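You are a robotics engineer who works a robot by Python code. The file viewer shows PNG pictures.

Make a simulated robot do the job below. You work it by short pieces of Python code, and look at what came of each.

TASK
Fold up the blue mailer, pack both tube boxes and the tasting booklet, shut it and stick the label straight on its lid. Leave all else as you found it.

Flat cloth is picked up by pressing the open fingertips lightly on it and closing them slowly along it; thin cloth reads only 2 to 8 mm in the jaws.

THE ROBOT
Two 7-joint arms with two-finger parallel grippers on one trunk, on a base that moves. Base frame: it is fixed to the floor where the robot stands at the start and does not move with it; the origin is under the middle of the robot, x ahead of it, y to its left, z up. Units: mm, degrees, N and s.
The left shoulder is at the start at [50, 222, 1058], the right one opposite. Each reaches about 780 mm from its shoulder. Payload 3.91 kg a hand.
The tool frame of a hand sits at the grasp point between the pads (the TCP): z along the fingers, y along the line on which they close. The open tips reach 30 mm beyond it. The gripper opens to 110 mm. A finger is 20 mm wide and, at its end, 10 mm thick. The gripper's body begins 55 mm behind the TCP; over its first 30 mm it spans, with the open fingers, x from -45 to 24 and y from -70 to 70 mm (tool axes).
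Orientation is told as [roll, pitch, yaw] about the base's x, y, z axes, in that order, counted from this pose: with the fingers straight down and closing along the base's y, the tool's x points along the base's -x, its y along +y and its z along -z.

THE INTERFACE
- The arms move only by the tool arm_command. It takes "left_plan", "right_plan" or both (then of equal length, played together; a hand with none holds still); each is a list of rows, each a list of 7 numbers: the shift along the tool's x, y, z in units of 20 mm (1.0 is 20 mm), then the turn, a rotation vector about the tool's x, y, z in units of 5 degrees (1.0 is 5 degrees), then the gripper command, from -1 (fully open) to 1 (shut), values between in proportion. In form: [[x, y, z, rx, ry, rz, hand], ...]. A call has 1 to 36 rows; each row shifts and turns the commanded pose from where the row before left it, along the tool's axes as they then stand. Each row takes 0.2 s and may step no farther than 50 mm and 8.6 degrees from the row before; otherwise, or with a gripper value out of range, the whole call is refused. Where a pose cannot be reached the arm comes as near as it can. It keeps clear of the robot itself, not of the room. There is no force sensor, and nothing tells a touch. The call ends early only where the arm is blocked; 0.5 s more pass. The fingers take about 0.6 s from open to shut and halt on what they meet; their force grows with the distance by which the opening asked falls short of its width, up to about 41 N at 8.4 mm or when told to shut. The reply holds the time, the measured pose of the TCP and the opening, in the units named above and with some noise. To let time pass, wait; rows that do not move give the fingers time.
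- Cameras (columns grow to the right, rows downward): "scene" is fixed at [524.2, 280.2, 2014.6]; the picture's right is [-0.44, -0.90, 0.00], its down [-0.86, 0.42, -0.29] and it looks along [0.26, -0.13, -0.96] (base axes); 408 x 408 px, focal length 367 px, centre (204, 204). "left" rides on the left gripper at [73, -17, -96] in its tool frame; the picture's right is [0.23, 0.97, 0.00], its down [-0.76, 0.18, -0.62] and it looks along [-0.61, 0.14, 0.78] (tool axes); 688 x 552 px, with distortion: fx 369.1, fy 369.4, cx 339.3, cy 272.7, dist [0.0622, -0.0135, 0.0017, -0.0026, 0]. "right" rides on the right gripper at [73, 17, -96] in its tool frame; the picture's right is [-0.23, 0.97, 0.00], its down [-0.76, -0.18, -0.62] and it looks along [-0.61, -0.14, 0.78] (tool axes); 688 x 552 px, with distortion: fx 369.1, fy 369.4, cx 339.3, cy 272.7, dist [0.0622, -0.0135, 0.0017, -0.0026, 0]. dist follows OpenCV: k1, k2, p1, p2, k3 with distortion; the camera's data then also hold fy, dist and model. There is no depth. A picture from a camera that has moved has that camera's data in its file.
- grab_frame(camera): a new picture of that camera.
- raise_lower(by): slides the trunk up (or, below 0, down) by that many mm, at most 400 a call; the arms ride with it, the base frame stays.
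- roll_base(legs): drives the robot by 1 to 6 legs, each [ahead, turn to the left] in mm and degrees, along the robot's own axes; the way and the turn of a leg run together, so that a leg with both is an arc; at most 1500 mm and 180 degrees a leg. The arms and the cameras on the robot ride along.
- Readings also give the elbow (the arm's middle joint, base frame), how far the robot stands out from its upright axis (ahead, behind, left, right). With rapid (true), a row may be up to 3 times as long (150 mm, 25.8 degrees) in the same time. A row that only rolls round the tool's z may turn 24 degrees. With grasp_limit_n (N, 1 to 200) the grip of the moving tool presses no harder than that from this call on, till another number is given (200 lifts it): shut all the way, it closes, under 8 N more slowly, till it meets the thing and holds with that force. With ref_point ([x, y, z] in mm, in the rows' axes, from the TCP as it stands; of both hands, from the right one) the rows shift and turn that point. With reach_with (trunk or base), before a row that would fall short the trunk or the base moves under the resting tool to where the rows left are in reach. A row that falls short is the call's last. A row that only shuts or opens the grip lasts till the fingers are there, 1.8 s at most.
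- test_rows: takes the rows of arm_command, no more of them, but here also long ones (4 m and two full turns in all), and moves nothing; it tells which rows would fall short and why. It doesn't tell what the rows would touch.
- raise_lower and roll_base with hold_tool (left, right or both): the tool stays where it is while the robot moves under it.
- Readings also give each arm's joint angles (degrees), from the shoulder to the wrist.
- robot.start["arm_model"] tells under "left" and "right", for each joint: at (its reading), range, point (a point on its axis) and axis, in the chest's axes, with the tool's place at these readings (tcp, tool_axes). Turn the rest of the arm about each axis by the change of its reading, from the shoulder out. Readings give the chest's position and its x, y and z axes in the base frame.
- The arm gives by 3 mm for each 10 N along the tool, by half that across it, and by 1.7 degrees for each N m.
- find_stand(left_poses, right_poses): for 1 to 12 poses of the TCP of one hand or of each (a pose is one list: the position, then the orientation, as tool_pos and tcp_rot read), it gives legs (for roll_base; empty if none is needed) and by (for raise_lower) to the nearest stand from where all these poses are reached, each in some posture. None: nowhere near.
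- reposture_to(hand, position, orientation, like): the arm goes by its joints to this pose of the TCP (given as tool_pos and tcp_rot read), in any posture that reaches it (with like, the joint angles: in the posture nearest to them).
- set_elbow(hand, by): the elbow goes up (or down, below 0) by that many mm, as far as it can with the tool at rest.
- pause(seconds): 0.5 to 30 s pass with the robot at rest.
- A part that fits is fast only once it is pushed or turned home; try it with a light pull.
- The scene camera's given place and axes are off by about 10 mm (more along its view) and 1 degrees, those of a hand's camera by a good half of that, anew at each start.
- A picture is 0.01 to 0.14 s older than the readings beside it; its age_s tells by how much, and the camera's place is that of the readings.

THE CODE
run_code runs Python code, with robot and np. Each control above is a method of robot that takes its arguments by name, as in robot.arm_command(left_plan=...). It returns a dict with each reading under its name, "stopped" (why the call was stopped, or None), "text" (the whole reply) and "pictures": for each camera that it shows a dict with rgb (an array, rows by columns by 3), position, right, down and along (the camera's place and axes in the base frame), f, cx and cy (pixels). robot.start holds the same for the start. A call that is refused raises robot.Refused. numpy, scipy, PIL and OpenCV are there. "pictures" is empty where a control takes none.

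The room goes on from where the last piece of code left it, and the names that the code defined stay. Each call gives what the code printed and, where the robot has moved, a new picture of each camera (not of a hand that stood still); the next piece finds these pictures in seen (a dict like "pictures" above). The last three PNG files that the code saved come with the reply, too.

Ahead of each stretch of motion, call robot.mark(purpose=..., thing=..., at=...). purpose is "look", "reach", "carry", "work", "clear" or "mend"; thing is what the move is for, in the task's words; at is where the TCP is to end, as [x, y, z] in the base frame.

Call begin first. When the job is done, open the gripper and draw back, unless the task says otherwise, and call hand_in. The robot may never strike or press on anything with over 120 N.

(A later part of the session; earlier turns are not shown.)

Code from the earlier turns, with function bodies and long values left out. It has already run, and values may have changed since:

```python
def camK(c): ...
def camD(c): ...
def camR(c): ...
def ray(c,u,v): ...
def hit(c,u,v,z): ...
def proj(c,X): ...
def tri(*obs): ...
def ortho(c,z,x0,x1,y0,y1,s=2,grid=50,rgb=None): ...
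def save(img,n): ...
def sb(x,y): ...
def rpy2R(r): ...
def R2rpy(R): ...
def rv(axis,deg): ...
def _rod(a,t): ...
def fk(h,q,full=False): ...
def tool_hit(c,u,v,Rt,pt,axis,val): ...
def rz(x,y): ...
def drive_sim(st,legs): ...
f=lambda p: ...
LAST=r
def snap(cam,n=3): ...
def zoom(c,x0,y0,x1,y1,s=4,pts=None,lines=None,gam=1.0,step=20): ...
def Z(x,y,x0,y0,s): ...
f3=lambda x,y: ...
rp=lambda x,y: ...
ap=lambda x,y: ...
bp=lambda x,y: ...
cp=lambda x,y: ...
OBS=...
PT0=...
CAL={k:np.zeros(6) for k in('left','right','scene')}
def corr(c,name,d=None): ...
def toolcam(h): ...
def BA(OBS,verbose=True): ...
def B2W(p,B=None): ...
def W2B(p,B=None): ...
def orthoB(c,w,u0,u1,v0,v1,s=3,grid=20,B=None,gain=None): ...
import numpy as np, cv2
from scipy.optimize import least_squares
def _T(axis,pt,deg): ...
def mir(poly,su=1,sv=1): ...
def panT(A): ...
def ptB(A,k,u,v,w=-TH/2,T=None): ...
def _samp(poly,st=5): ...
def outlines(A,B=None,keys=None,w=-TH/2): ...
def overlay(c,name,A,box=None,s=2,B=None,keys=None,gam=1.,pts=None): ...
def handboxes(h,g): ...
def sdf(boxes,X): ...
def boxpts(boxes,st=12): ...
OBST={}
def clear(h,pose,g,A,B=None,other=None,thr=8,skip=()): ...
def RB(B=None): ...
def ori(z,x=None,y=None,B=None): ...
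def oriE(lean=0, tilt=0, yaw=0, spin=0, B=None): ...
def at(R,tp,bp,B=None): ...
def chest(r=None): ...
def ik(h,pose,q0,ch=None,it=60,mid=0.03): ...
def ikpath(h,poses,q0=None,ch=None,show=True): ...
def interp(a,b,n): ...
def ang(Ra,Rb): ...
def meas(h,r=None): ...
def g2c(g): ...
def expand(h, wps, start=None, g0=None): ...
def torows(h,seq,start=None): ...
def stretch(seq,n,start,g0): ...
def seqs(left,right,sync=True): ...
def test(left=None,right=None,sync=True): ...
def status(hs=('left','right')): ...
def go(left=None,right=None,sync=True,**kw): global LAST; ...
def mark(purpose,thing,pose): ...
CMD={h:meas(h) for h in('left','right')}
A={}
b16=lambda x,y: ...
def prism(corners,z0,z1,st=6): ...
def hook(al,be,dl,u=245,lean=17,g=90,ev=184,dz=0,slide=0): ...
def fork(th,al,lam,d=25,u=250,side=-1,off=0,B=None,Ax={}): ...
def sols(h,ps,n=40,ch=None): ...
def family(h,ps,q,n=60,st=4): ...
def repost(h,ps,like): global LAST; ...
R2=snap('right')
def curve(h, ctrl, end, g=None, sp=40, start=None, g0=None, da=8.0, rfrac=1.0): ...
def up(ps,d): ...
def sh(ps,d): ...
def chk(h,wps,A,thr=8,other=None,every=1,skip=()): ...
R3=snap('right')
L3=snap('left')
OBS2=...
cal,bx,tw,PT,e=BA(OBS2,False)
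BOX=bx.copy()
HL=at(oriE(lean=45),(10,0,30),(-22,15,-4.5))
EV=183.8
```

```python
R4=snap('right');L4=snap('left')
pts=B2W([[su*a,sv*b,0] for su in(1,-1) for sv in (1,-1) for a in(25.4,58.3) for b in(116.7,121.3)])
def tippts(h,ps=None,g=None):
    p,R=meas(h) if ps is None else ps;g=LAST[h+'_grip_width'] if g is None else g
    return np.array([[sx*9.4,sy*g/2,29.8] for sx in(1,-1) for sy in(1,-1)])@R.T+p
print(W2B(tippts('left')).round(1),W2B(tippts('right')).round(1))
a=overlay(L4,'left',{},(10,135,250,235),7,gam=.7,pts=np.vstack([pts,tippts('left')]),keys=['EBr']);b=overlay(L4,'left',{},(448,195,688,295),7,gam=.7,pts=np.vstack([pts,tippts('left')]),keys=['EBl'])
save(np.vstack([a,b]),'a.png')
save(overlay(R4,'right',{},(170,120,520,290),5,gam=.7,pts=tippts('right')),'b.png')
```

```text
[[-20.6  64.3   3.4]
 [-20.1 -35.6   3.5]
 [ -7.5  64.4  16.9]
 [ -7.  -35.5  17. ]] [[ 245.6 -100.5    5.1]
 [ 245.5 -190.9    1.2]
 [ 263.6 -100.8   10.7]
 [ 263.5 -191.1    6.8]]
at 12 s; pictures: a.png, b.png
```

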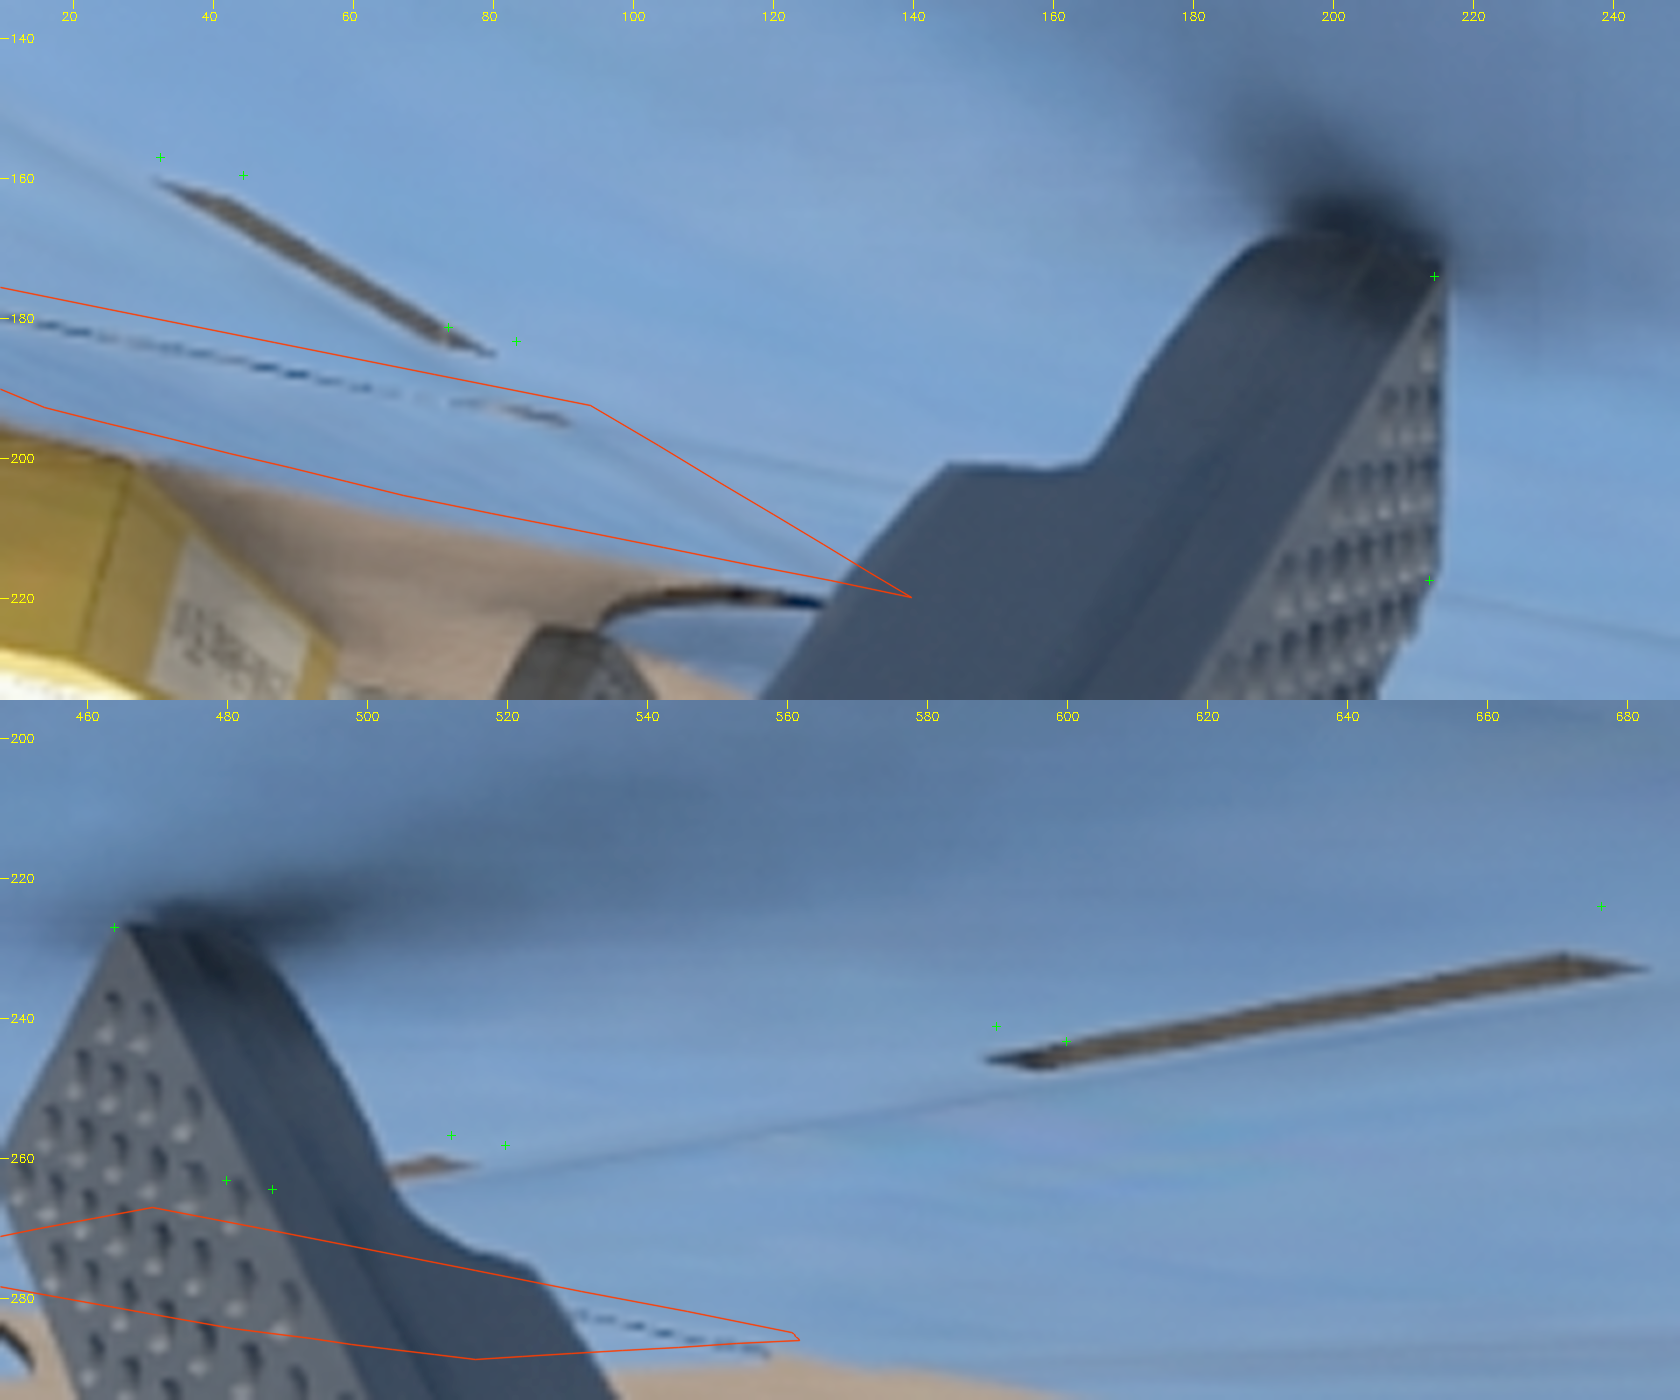

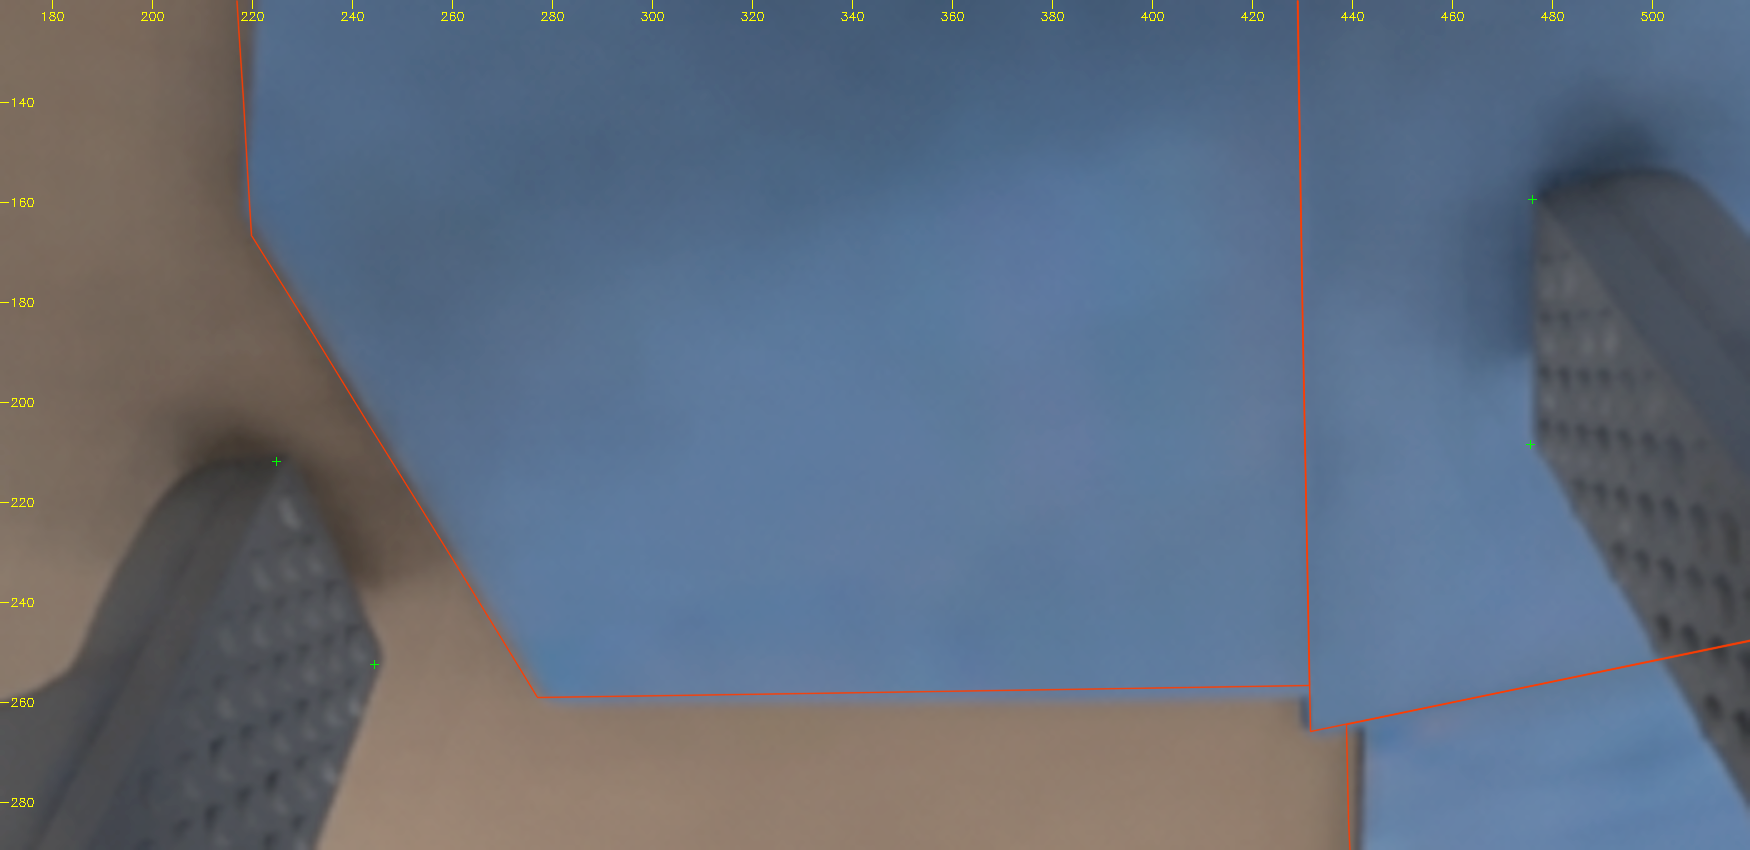

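```python
BOX[2]=782.;BOX0=BOX.copy();ZT=780.
for k in OBST: OBST[k][:,2]+=2
HL=at(oriE(lean=45),(10,0,30),(-22,15,-5))
w=[(hook(0,3,1,ev=EV,dz=-0.8),90,-1),(hook(0,3,4,ev=EV,dz=-0.8),90,-1),(hook(0,3,7,ev=EV,dz=-0.6),90,-1)]
for al,be,dl in((3,4,7),(7,7,7),(12,11,7),(18,17,7),(24,23,7),(30,30,7)): w.append((hook(al,be,dl,ev=EV),90,-1))
mark('work','blue mailer lid flap',w[-1][0])
go(left=[(HL,100,-1)],right=w,sync=False)
```

```text
left joints allow a turn about the tool's z of: [150.0, -250.0]
right joints allow a turn about the tool's z of: [150.0, -190.0]
t 14.1 rows 9
left tcpB [-34.6  15.5  29.3] meas-cmd [1.6 0.5 6. ] rot [-0.1 -0.6  0.3] g 99.9 q [85.2, 12.6, -111.4, 125.5, -147.7, 96.6, -61.0]
right tcpB [ 245.9 -144.5   79.2] meas-cmd [0.1 0.8 0.2] rot [-0.  -0.1  0. ] g 89.9 q [78.7, 25.5, -72.3, 49.7, 95.0, -65.7, 23.3]
at 14 s; pictures: scene, right
```

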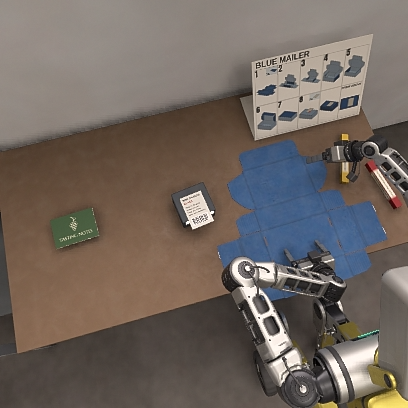

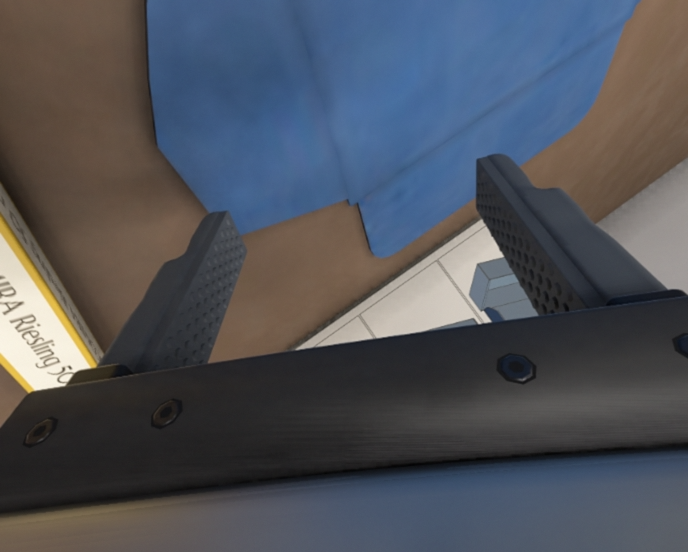

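```python
R5=snap('right');L5=snap('left');S5=snap('scene',5)
save(overlay(R5,'right',{},(0,0,688,380),2.4,gam=.8),'a.png')
save(overlay(L5,'left',{},(0,100,688,340),2.5,gam=.7,keys=['EBr','EBl','Dr','Dl'],pts=B2W([[su*a,sv*b,0] for su in(1,-1) for sv in (1,-1) for a in(25.4,58.3) for b in(116.7,121.3)])),'b.png')
save(overlay(S5,'scene',A,(200,125,408,310),6),'c.png')
```

```text
at 14 s; pictures: a.png, b.png, c.png
```

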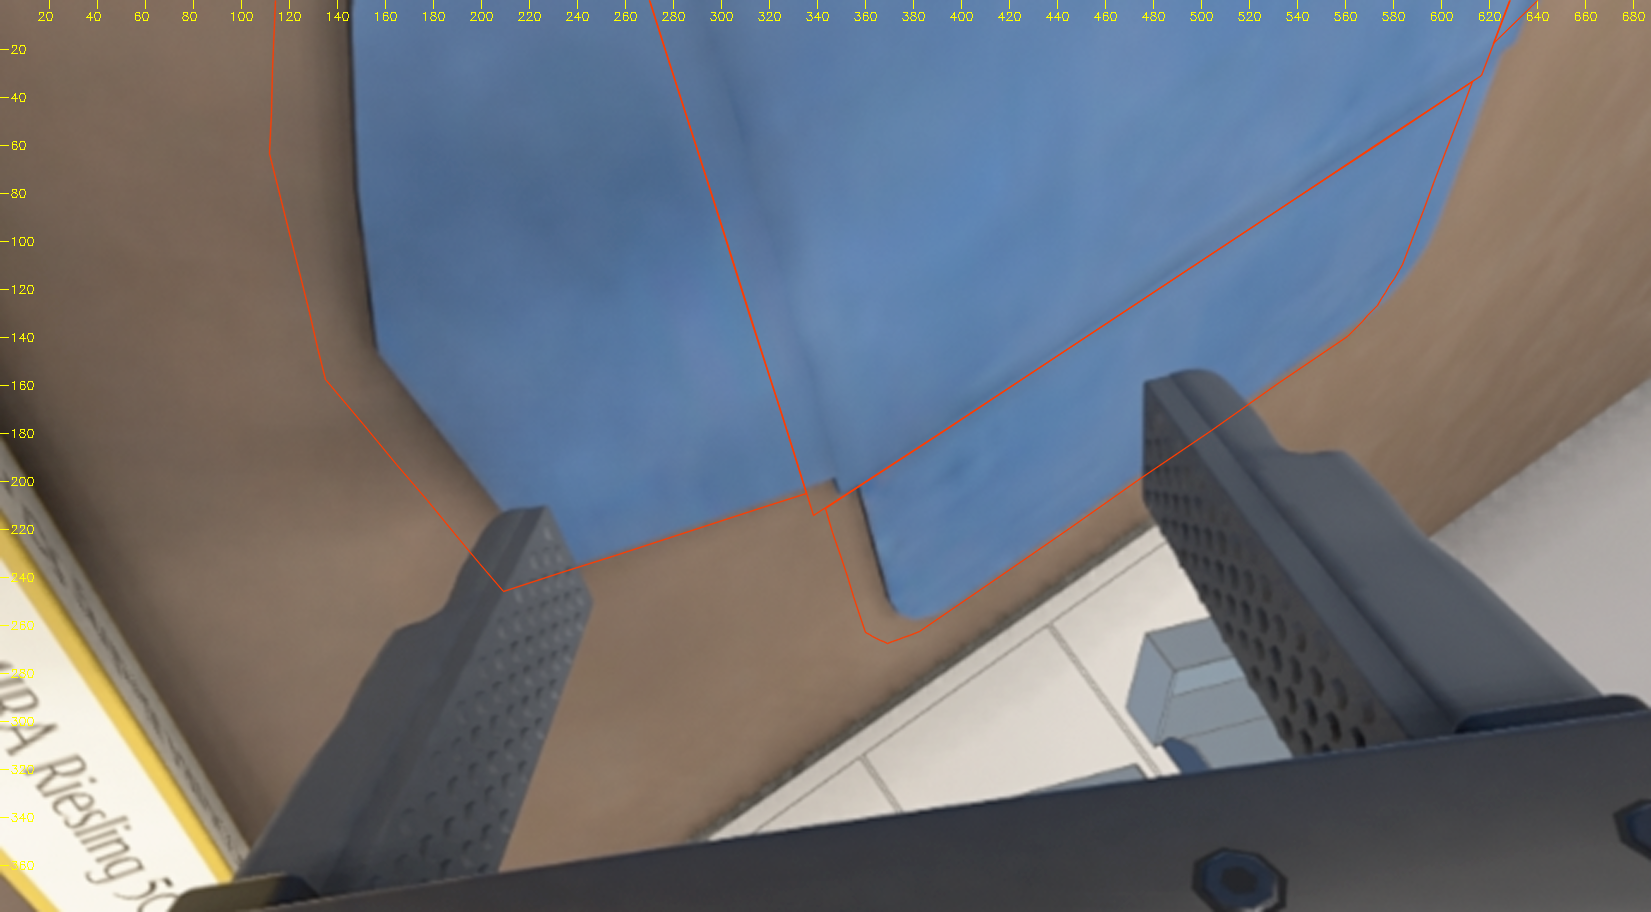

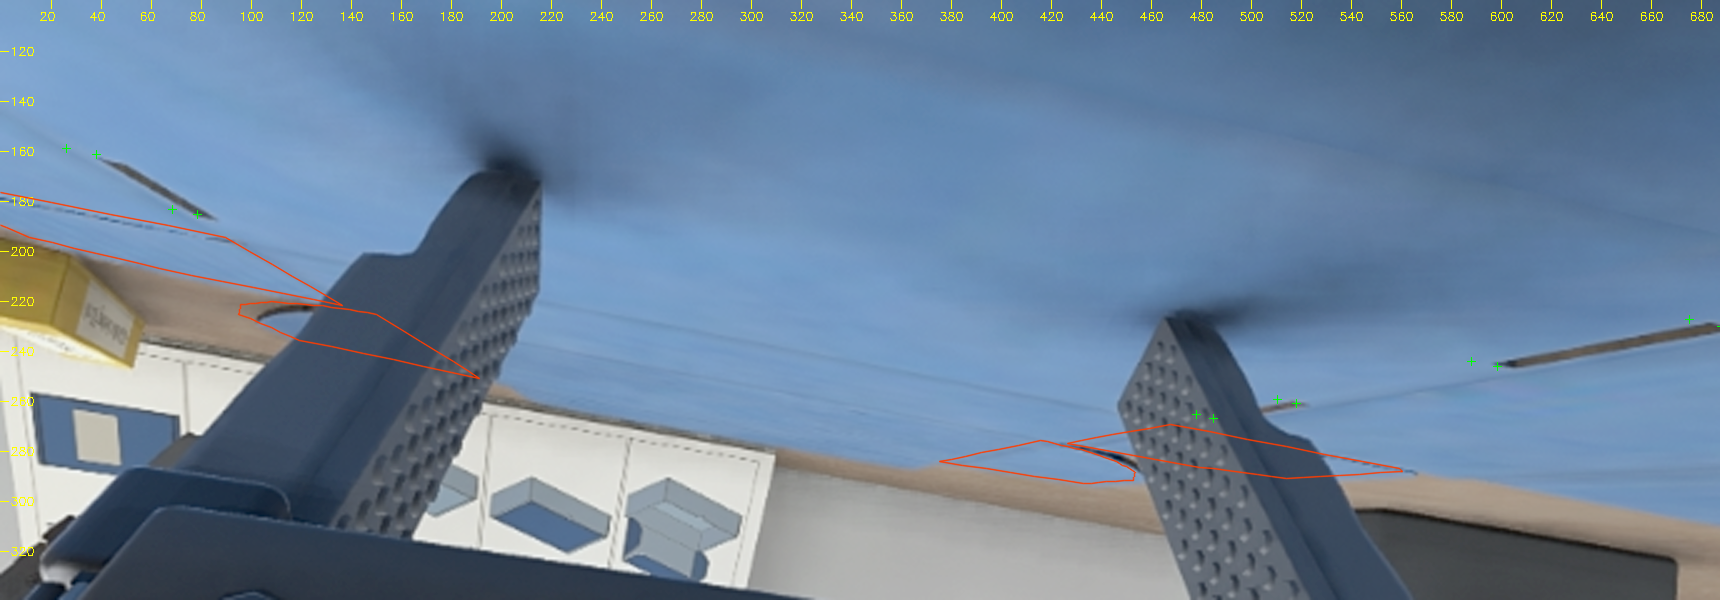

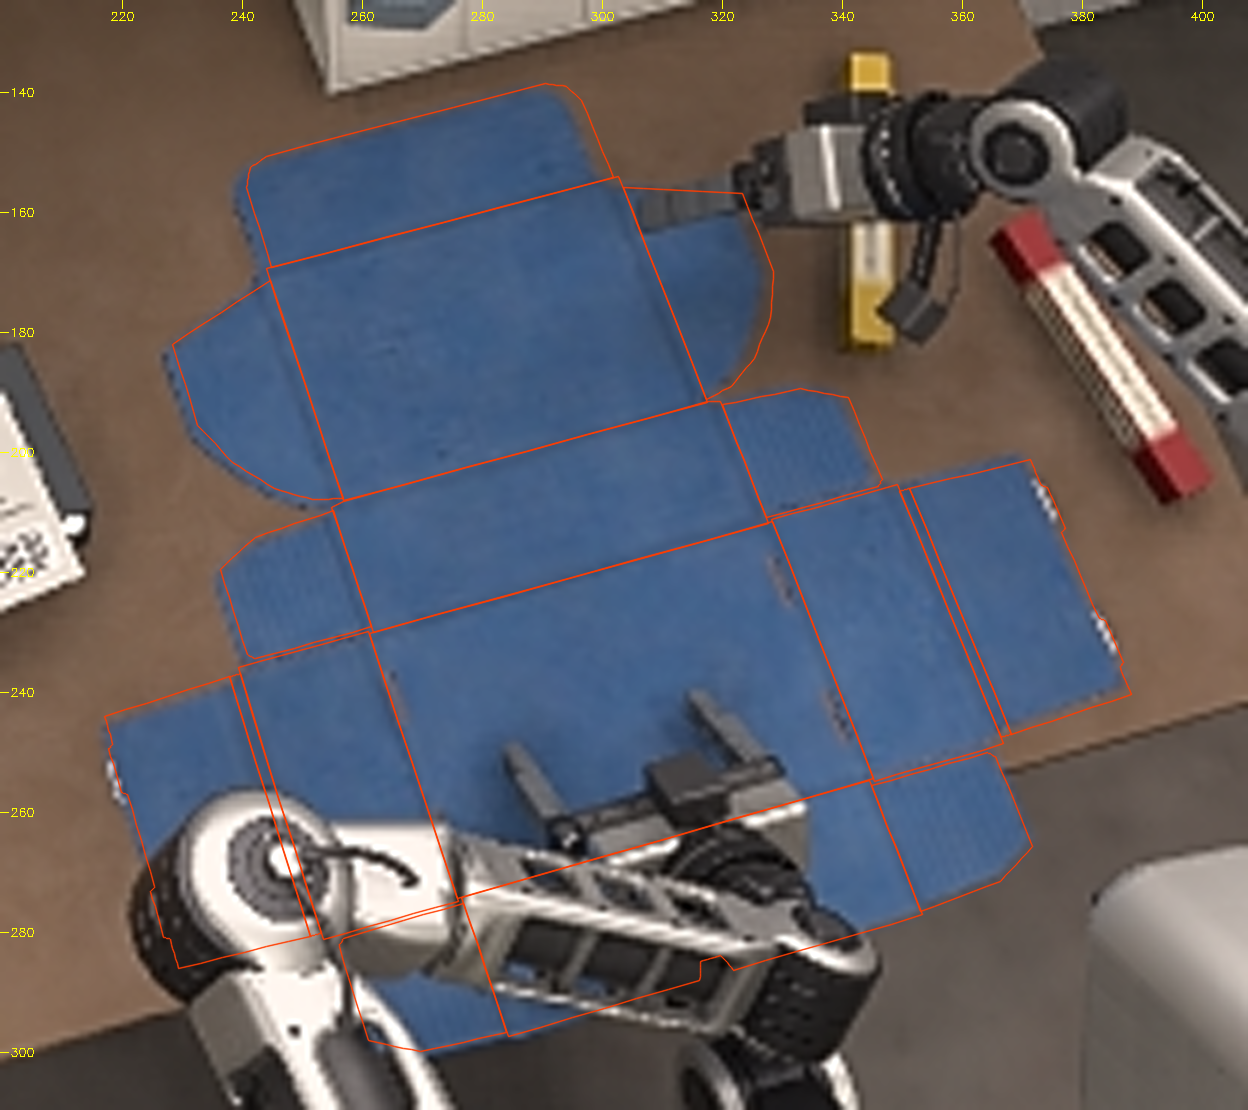

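```python
def fit(obs,A0,free=(),pose=True,B0=None,show=True,dz=False):
    # obs: (camname, cam, panel, u, v, (px,py)[, w])
    B0=(BOX if B0 is None else B0).copy();cams={id(o[1]):corr(o[1],o[0]) for o in obs}
    def un(x):
        B=B0.copy()
        if pose: B[[0,1,3]]+=x[:3]
        if dz: B[2]+=x[3]
        A_=dict(A0)
        for k,a in zip(free,x[4:]): A_[k]=a
        return B,A_
    def res(x):
        B,A_=un(x);T=panT(A_)
        d=np.array([proj(cams[id(o[1])],B2W(ptB(A_,o[2],o[3],o[4],o[6] if len(o)>6 else 0,T),B))[0]-np.array(o[5]) for o in obs])
        wt=np.array([2. if o[0]=='scene' else 1. for o in obs])[:,None]
        return np.r_[(d*wt).ravel(),x[:4]*.01,(x[4:]-x0[4:])*.003]
    x0=np.r_[0,0,0,0,[A0.get(k,0) for k in free]].astype(float)
    s=least_squares(res,x0,loss='soft_l1',f_scale=2);B,A_=un(s.x)
    if show: print('box',B.round(2),'shift in box frame',W2B(B[:3],B0).round(1),{k:round(float(v),1) for k,v in A_.items()},'res',np.abs(s.fun[:2*len(obs)].reshape(-1,2)).max(1).round(1))
    return B,A_
print(W2B(hit(corr(R3,'right'),223.5,154,782)),W2B(hit(corr(R2,'right'),288.5,134,782)))
c6=lambda x,y:Z(x,y,200,125,6)
obs=[('right',R5,'Dr',225,-184,(157,147.5)),('right',R5,'lid',304.6,-115.6,(347,199)),
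 ('left',L5,'base',25.5,-121.2,(38,162.5)),('left',L5,'base',58.2,-116.7,(87,187)),('left',L5,'base',-25.3,116.6,(596,245)),
 ('scene',S5,'Ir',42,-288.4,c6(1044,497)),('scene',S5,'Ir',-42,-288.4,c6(1105,633)),('scene',S5,'Il',42,288.4,c6(113,782)),('scene',S5,'Dl',280.6,183.2,c6(161,356))]
B1,A1=fit(obs,{},free=['Dr'])
save(overlay(R5,'right',A1,(0,0,688,380),2.4,gam=.8,B=B1),'a.png')
```

```text
[ 223.85502818 -181.95095324    0.        ] [ 222.67637079 -182.9803681     0.        ]
box [ 595.9  -123.92  782.     -8.05] shift in box frame [-0.2  2.1  0. ] {'Dr': -2.0} res [2.  2.1 0.4 1.2 1.5 0.4 0.7 1.  0.4]
at 14 s; pictures: a.png
```

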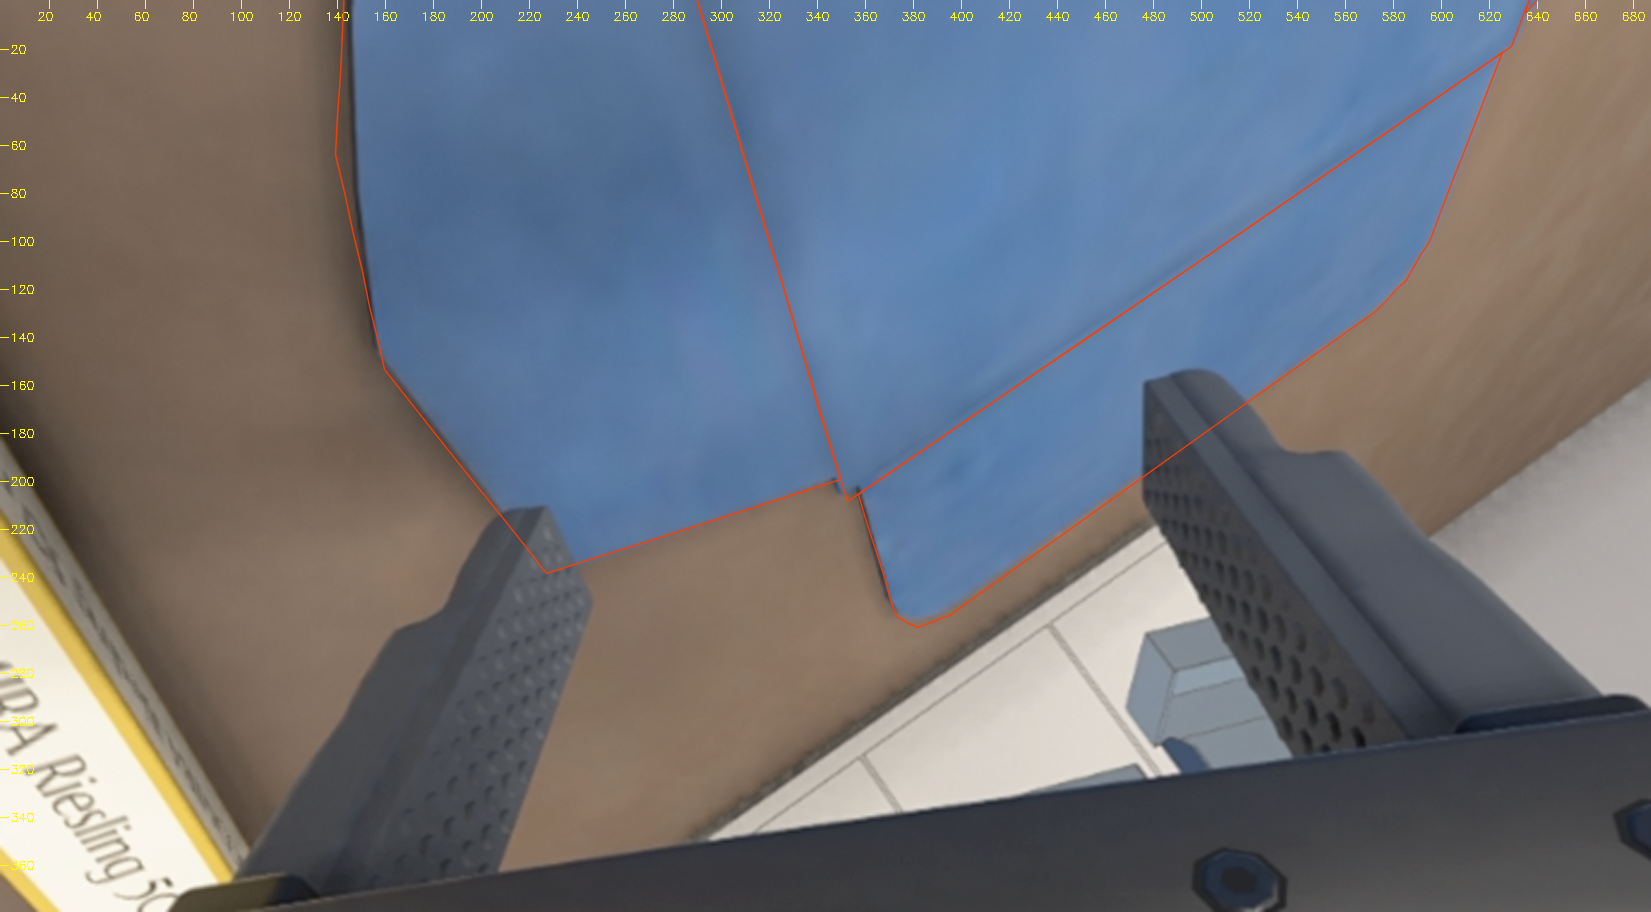

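```python
BOX=B1.copy()
EV=183.5
def hk(d,h,be,u=245,lean=17,g=90):
    return at(oriE(lean=lean,tilt=be),(10,-g/2,30),(u,-EV+d,-2+h))
w=[(hk(-2,22,23),90,-1),(hk(-5,13,16),90,-1),(hk(-5,5,9),90,-1),(hk(-4,0.3,3),90,-1),(hk(-2,-0.7,3),90,-1)]
for d,h,be in((1,-.7,3),(3.5,0.3,4),(5.2,2.8,10),(7,6.5,18),(9,10.5,26),(11.5,15,34),(14.5,19,42),(20,23,48),(28,25,50)): w.append((hk(d,h,be),90,-1))
chk('right',w,{},thr=6,skip=('Dr','lid'));test(right=w)
mark('mend','blue mailer lid flap',w[-1][0])
go(right=w)
```

```text
right 2 {'f-:table': 3.6}
  right 3 {'f+:table': 5.0, 'f-:table': -0.2}
  right 4 {'f+:table': 4.0, 'f-:table': -1.2}
  right 5 {'f+:table': 4.0, 'f-:table': -1.2}
  right 6 {'f-:table': -0.3}
  right 7 {'f-:table': 1.2}
  right 8 {'f-:table': 3.7}
14 rows: every row is in reach
right joints allow a turn about the tool's z of: [170.0, -180.0]
t 17.3 rows 14
right tcpB [ 246.4 -151.5   76.8] meas-cmd [ 0.6 -0.7 -1. ] rot [-0.1 -0.1  0. ] g 90.3 q [71.8, 24.4, -60.2, 40.5, 109.6, -65.7, 8.2]
at 17 s; pictures: scene, right
```

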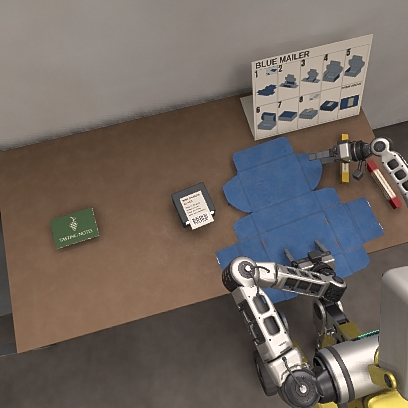

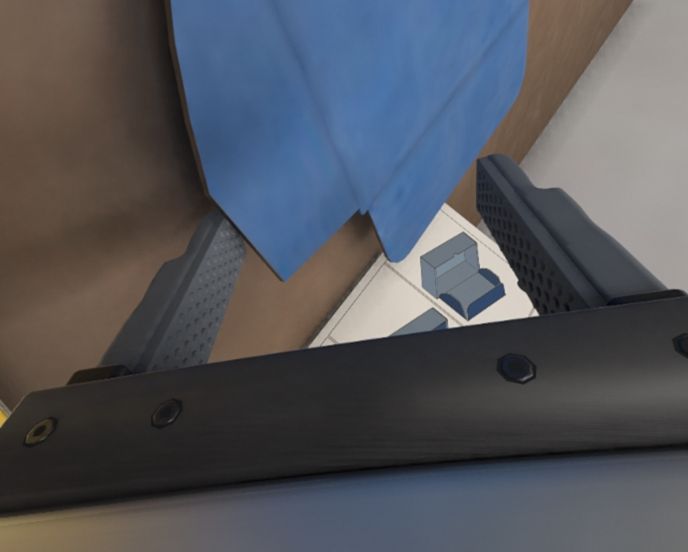

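```python
R6=snap('right');L6=snap('left');S6=snap('scene',5)
save(zoom(R6,140,0,560,320,4,gam=.8),'a.png')
save(zoom(L6,0,120,688,340,2.6,gam=.7),'b.png')
save(zoom(S6,200,125,408,310,6),'c.png')
```

```text
at 17 s; pictures: a.png, b.png, c.png
```

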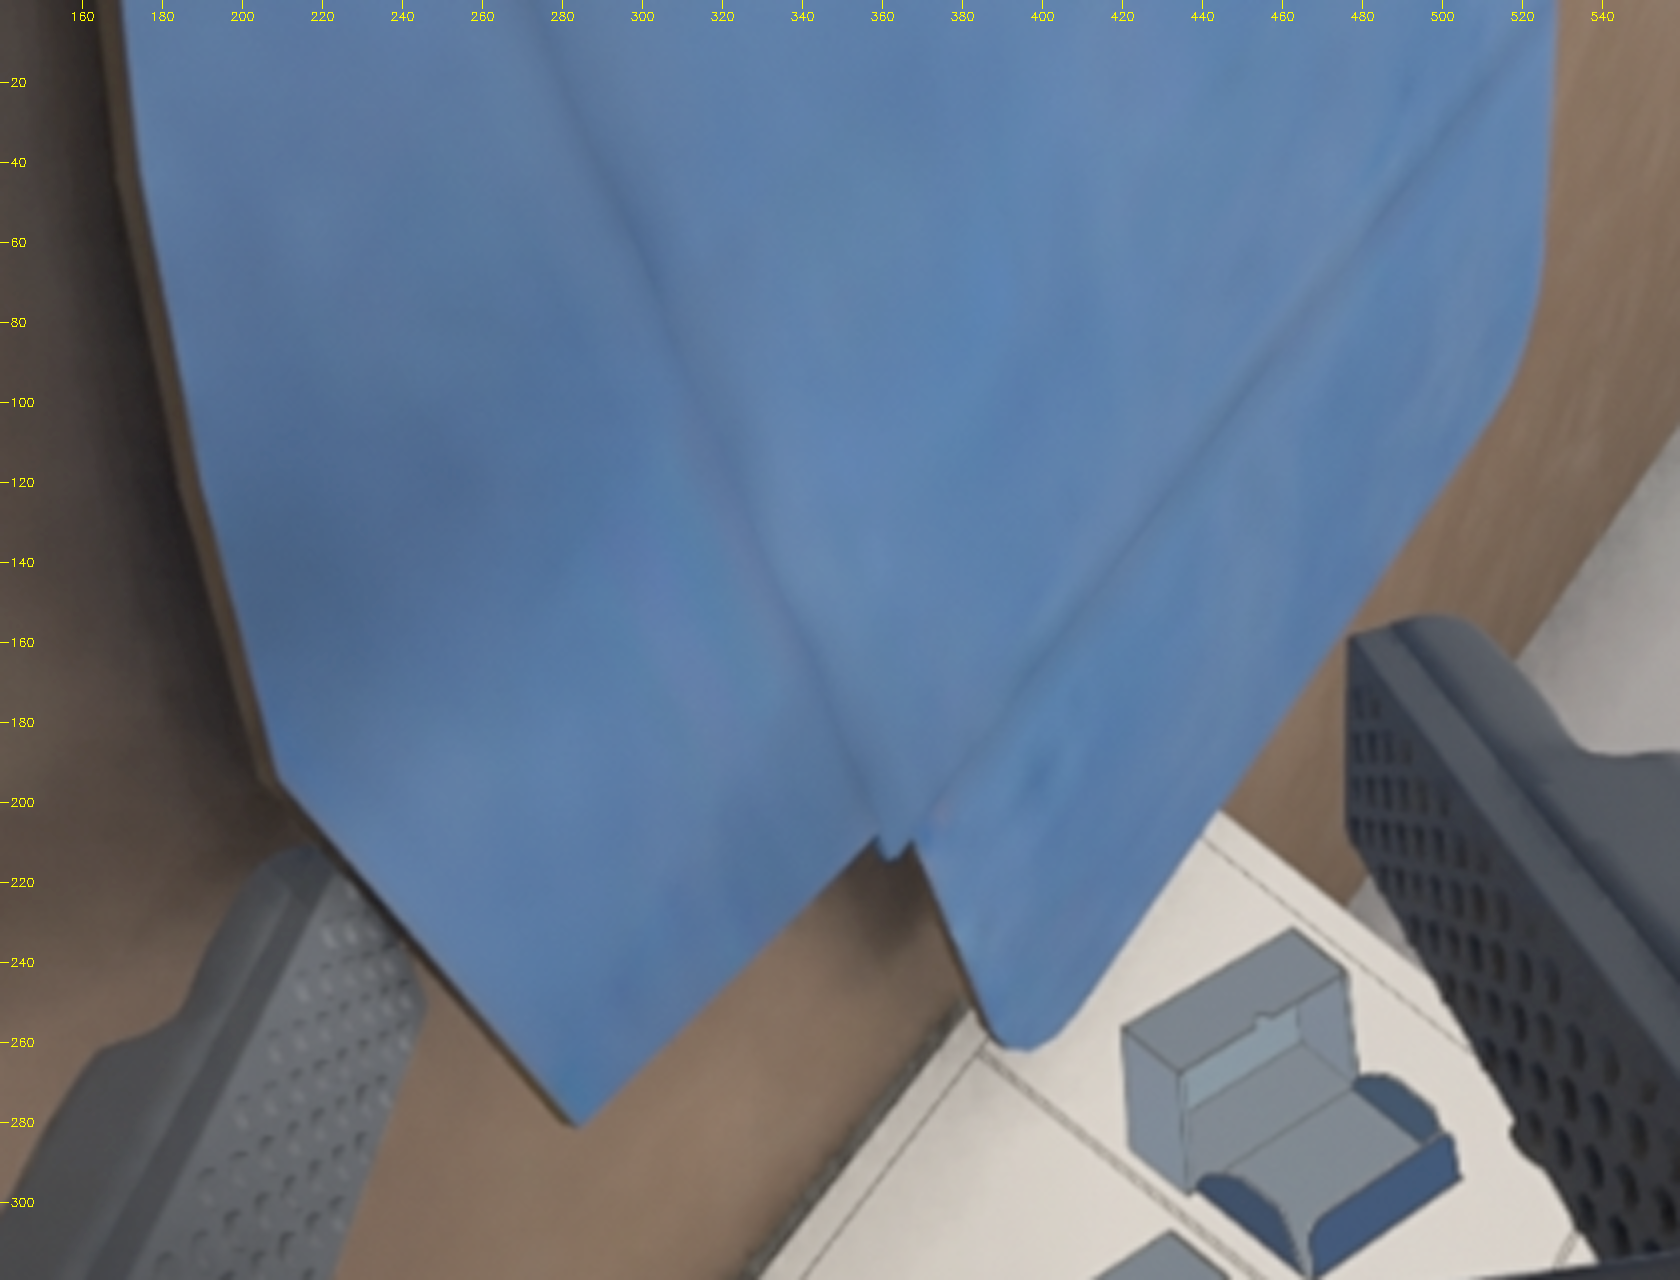

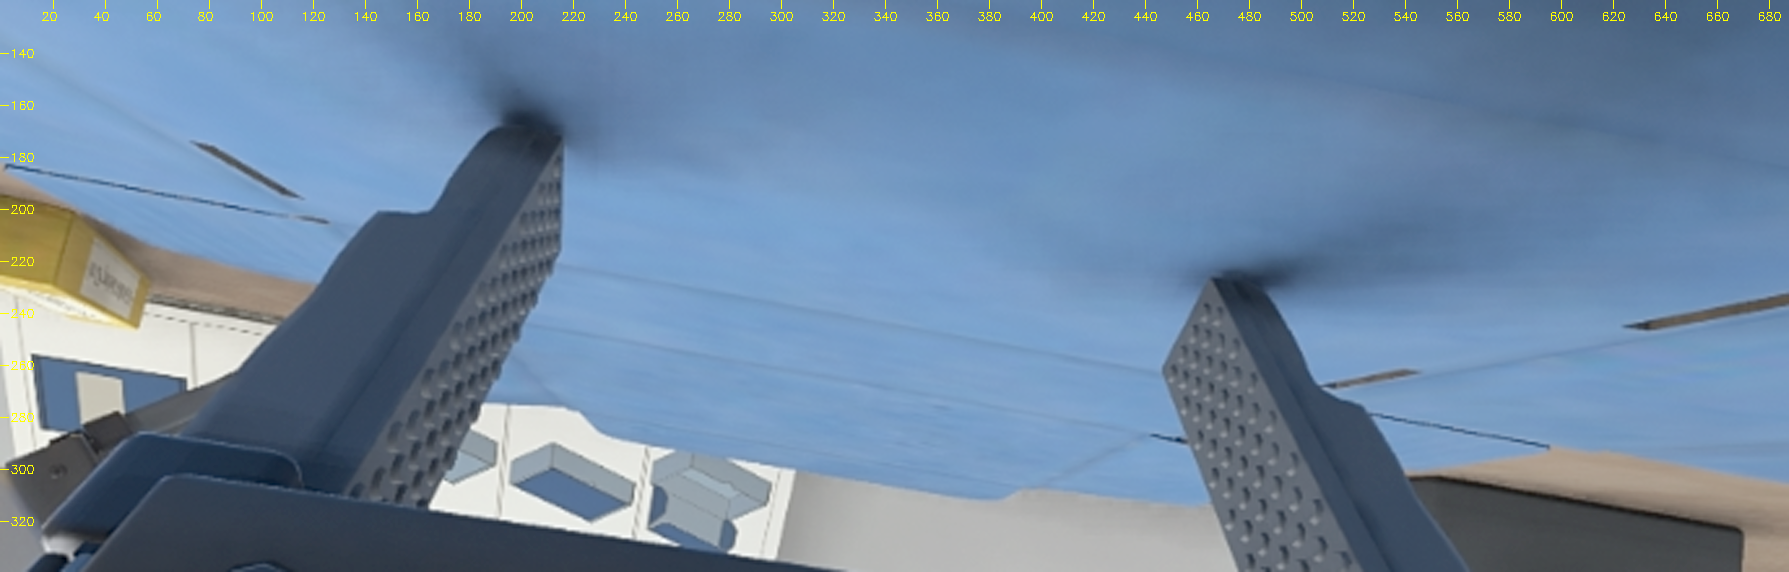

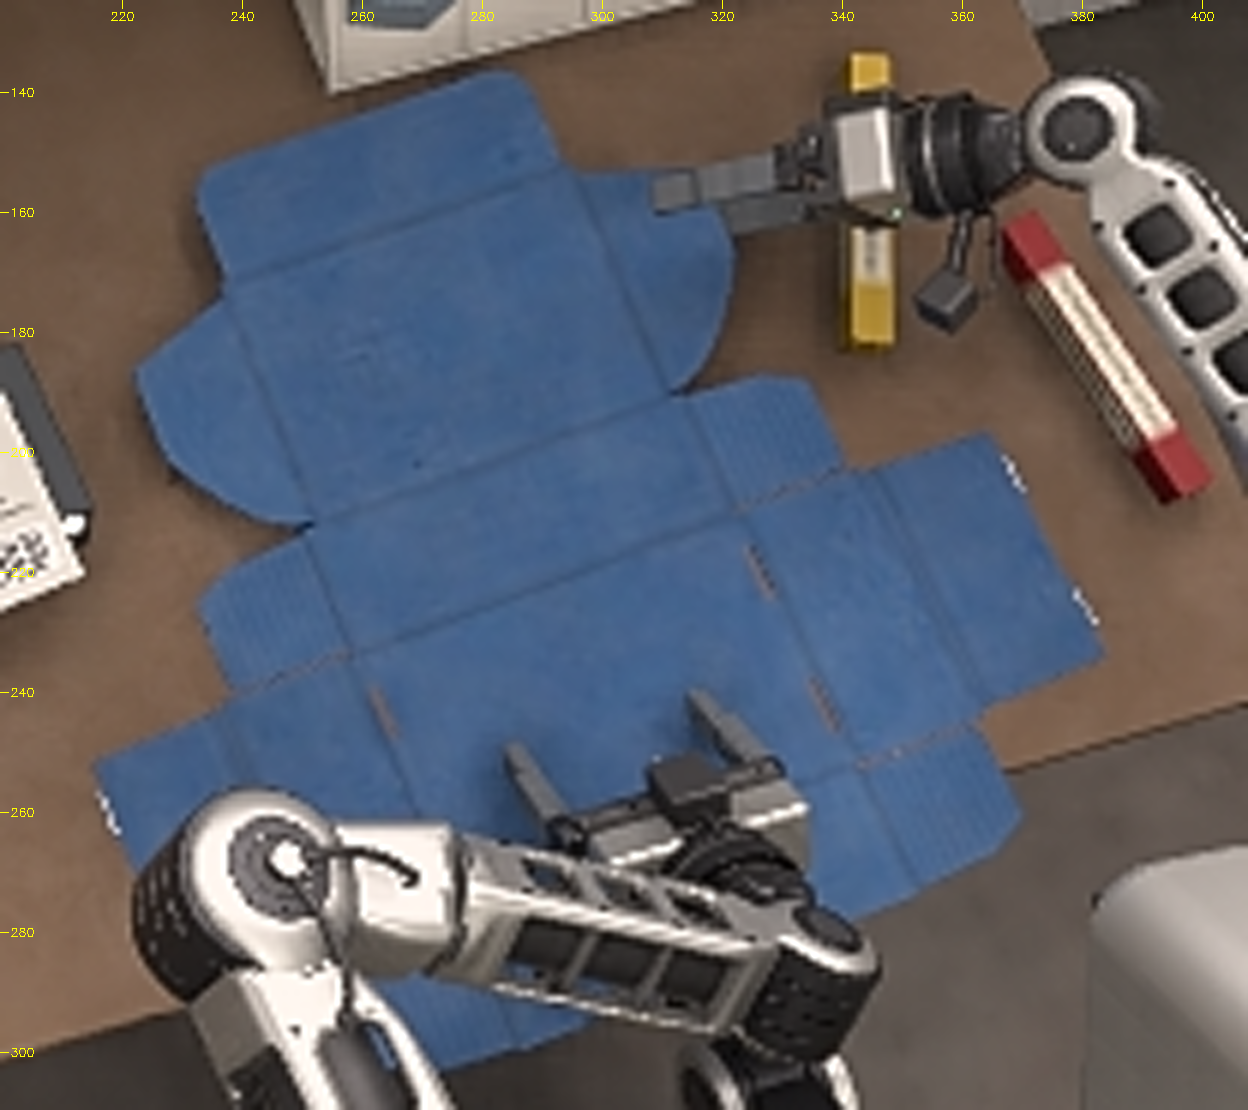

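```python
a4=lambda x,y:Z(x,y,140,0,4); l26=lambda x,y:Z(x,y,0,120,2.6)
obs=[('right',R6,'Dr',223.5,-183,a4(280,780)),('right',R6,'Dr',280.6,-183.2,a4(580,1128)),('right',R6,'lid',304.6,-115.6,a4(877,835)),('right',R6,'lid',311,-111,a4(913,840)),
 ('left',L6,'base',25.5,-121.2,l26(190,141)),('left',L6,'base',58.2,-116.7,l26(305,198)),('left',L6,'base',-25.3,116.6,l26(1622,326)),('left',L6,'base',25.5,121.2,l26(1421,372)),
 ('left',L6,'base',81,-123.1,l26(330,222)),('left',L6,'lid',311,111,l26(1016,491)),
 ('scene',S6,'Ir',42,-288.4,c6(1014,474)),('scene',S6,'Ir',-42,-288.4,c6(1086,606)),('scene',S6,'Il',42,288.4,c6(108,813)),('scene',S6,'Dl',280.6,183.2,c6(134,374)),('scene',S6,'Il',73.4,286.6,c6(93,765)),('scene',S6,'Ir',-73.4,-286.6,c6(1106,657))]
B1,A1=fit(obs,{},free=['B','lid','Dr'])
BOX=B1.copy();A=A1
print(W2B(tippts('right')).round(1),W2B(tippts('left')).round(1),ptB(A,'Dr',245,-183.2))
save(overlay(L6,'left',A,(0,120,688,340),2.6,gam=.7),'b.png')
save(overlay(R6,'right',A,(140,0,560,320),3,gam=.8,pts=tippts('right')),'a.png')
```

```text
box [ 598.55 -117.93  782.     -4.56] shift in box frame [1.8 6.3 0. ] {'B': 4.6, 'lid': 2.2, 'Dr': 10.5} res [0.8 1.9 0.8 1.3 0.9 1.1 1.6 4.  0.8 6.9 0.8 1.4 0.8 1.2 1.4 1.6]
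[[ 237.5 -119.5   91.2]
 [ 234.1 -177.5   22.1]
 [ 255.2 -124.7   94.8]
 [ 251.8 -182.8   25.7]] [[-16.8  58.3   1.7]
 [-25.  -41.3   1.8]
 [ -3.7  57.2  15.2]
 [-11.9 -42.4  15.3]] [ 242.67974529 -182.05315485   27.89145821]
at 17 s; pictures: b.png, a.png
```

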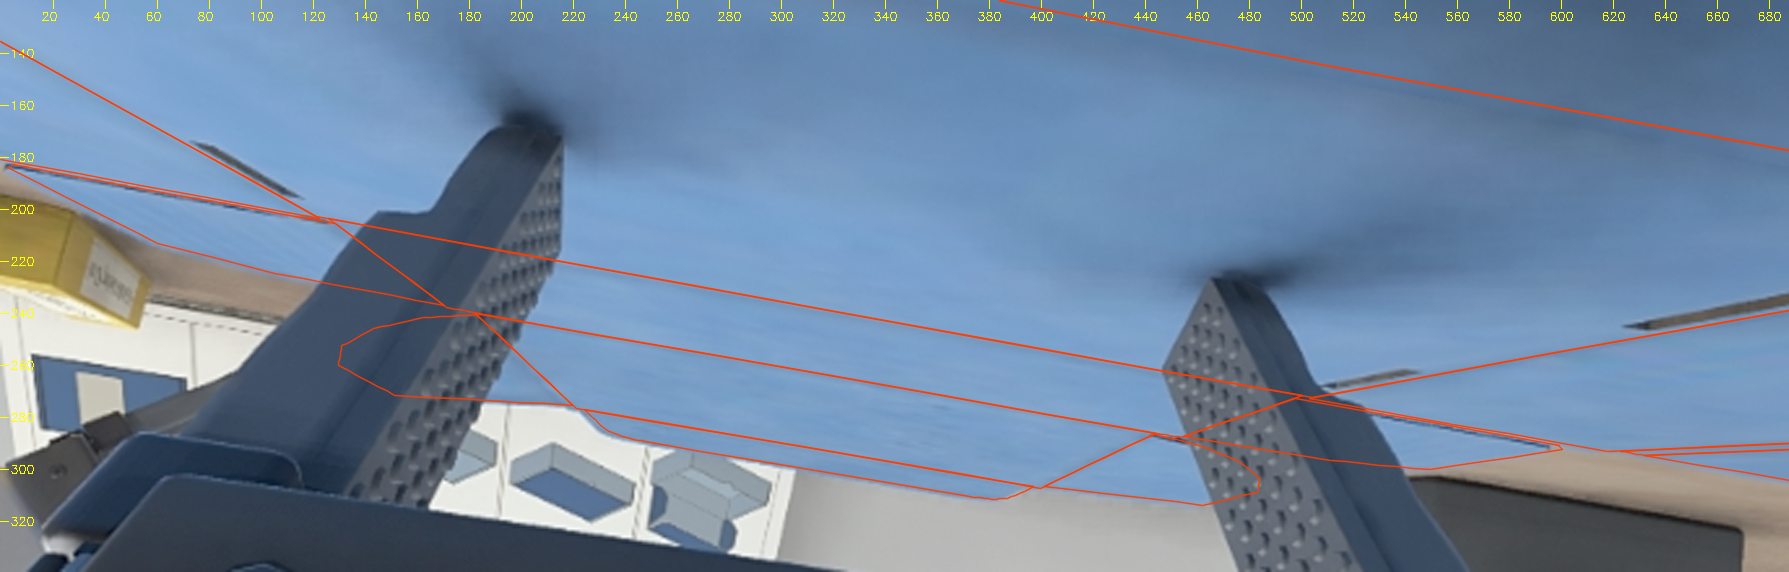

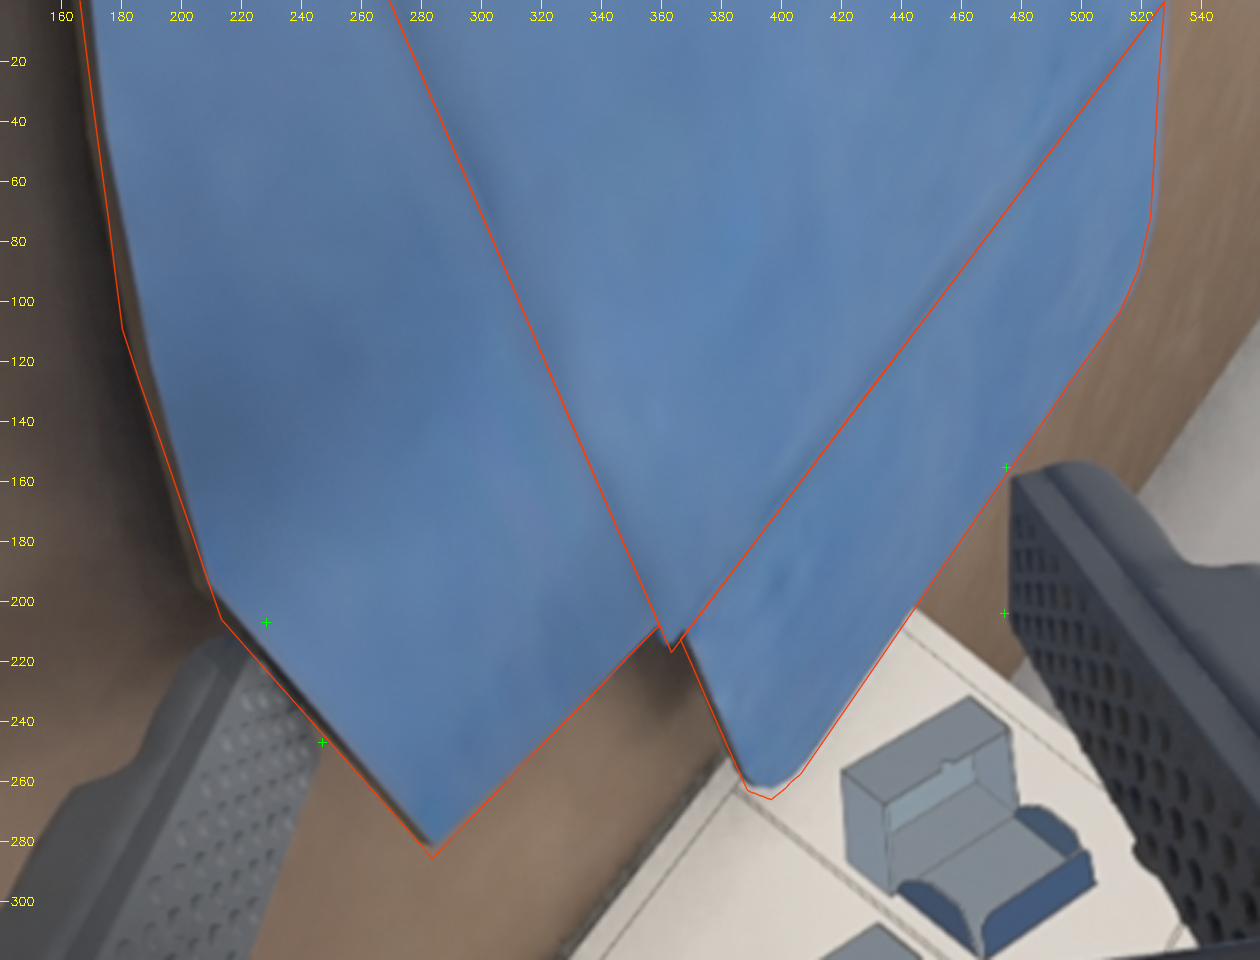

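```python
def oriF(th,al,lam,side=-1):
    k='Dr' if side<0 else 'Dl';T=panT({'B':th,k:al})[k]
    z=T[:3,:3]@np.array([np.sin(np.radians(lam)),-side*np.cos(np.radians(lam)),0]);return ori(z,y=-side*T[:3,2])
cp0=W2B(CMD['right'][0]+CMD['right'][1]@np.array([10,-45,25]));print(cp0)
w=[]
for al,lam,sl,dz in((33,18,0.5,0),(26,20,2,0),(21,21,7,0.5),(21,21,17,2.5),(21,21,28,5),(21,21,38,8)):
    w.append((at(oriF(5,al,lam),(10,-45,25-sl),cp0+[0,0,dz]),90,-1))
chk('right',w,A,thr=10,skip=('lid',));test(right=w)
ikpath('right',[w[-1][0]])
mark('work','blue mailer lid',w[-1][0])
go(right=w)
```

```text
[ 231.24394171 -179.8572686    26.07350424]
  right 0 {'f-:Dr': -2.1}
  right 1 {'f-:Dr': -1.7}
  right 2 {'f-:Dr': -1.9}
  right 3 {'f-:Dr': -3.7}
  right 4 {'f-:Dr': -5.8}
  right 5 {'f-:Dr': -7.7}
6 rows: every row is in reach
0 [ 65.  19. -45.  30. 121. -67. -10.] 0.0 elbow [-117. -301.  167.]
Traceback (most recent call last):
  File "code30", line 12, in <module>
    go(right=w)
    ~~^^^^^^^^^
Refused: row 1 steps farther than a row can; nothing moved
at 17 s; pictures: scene
```

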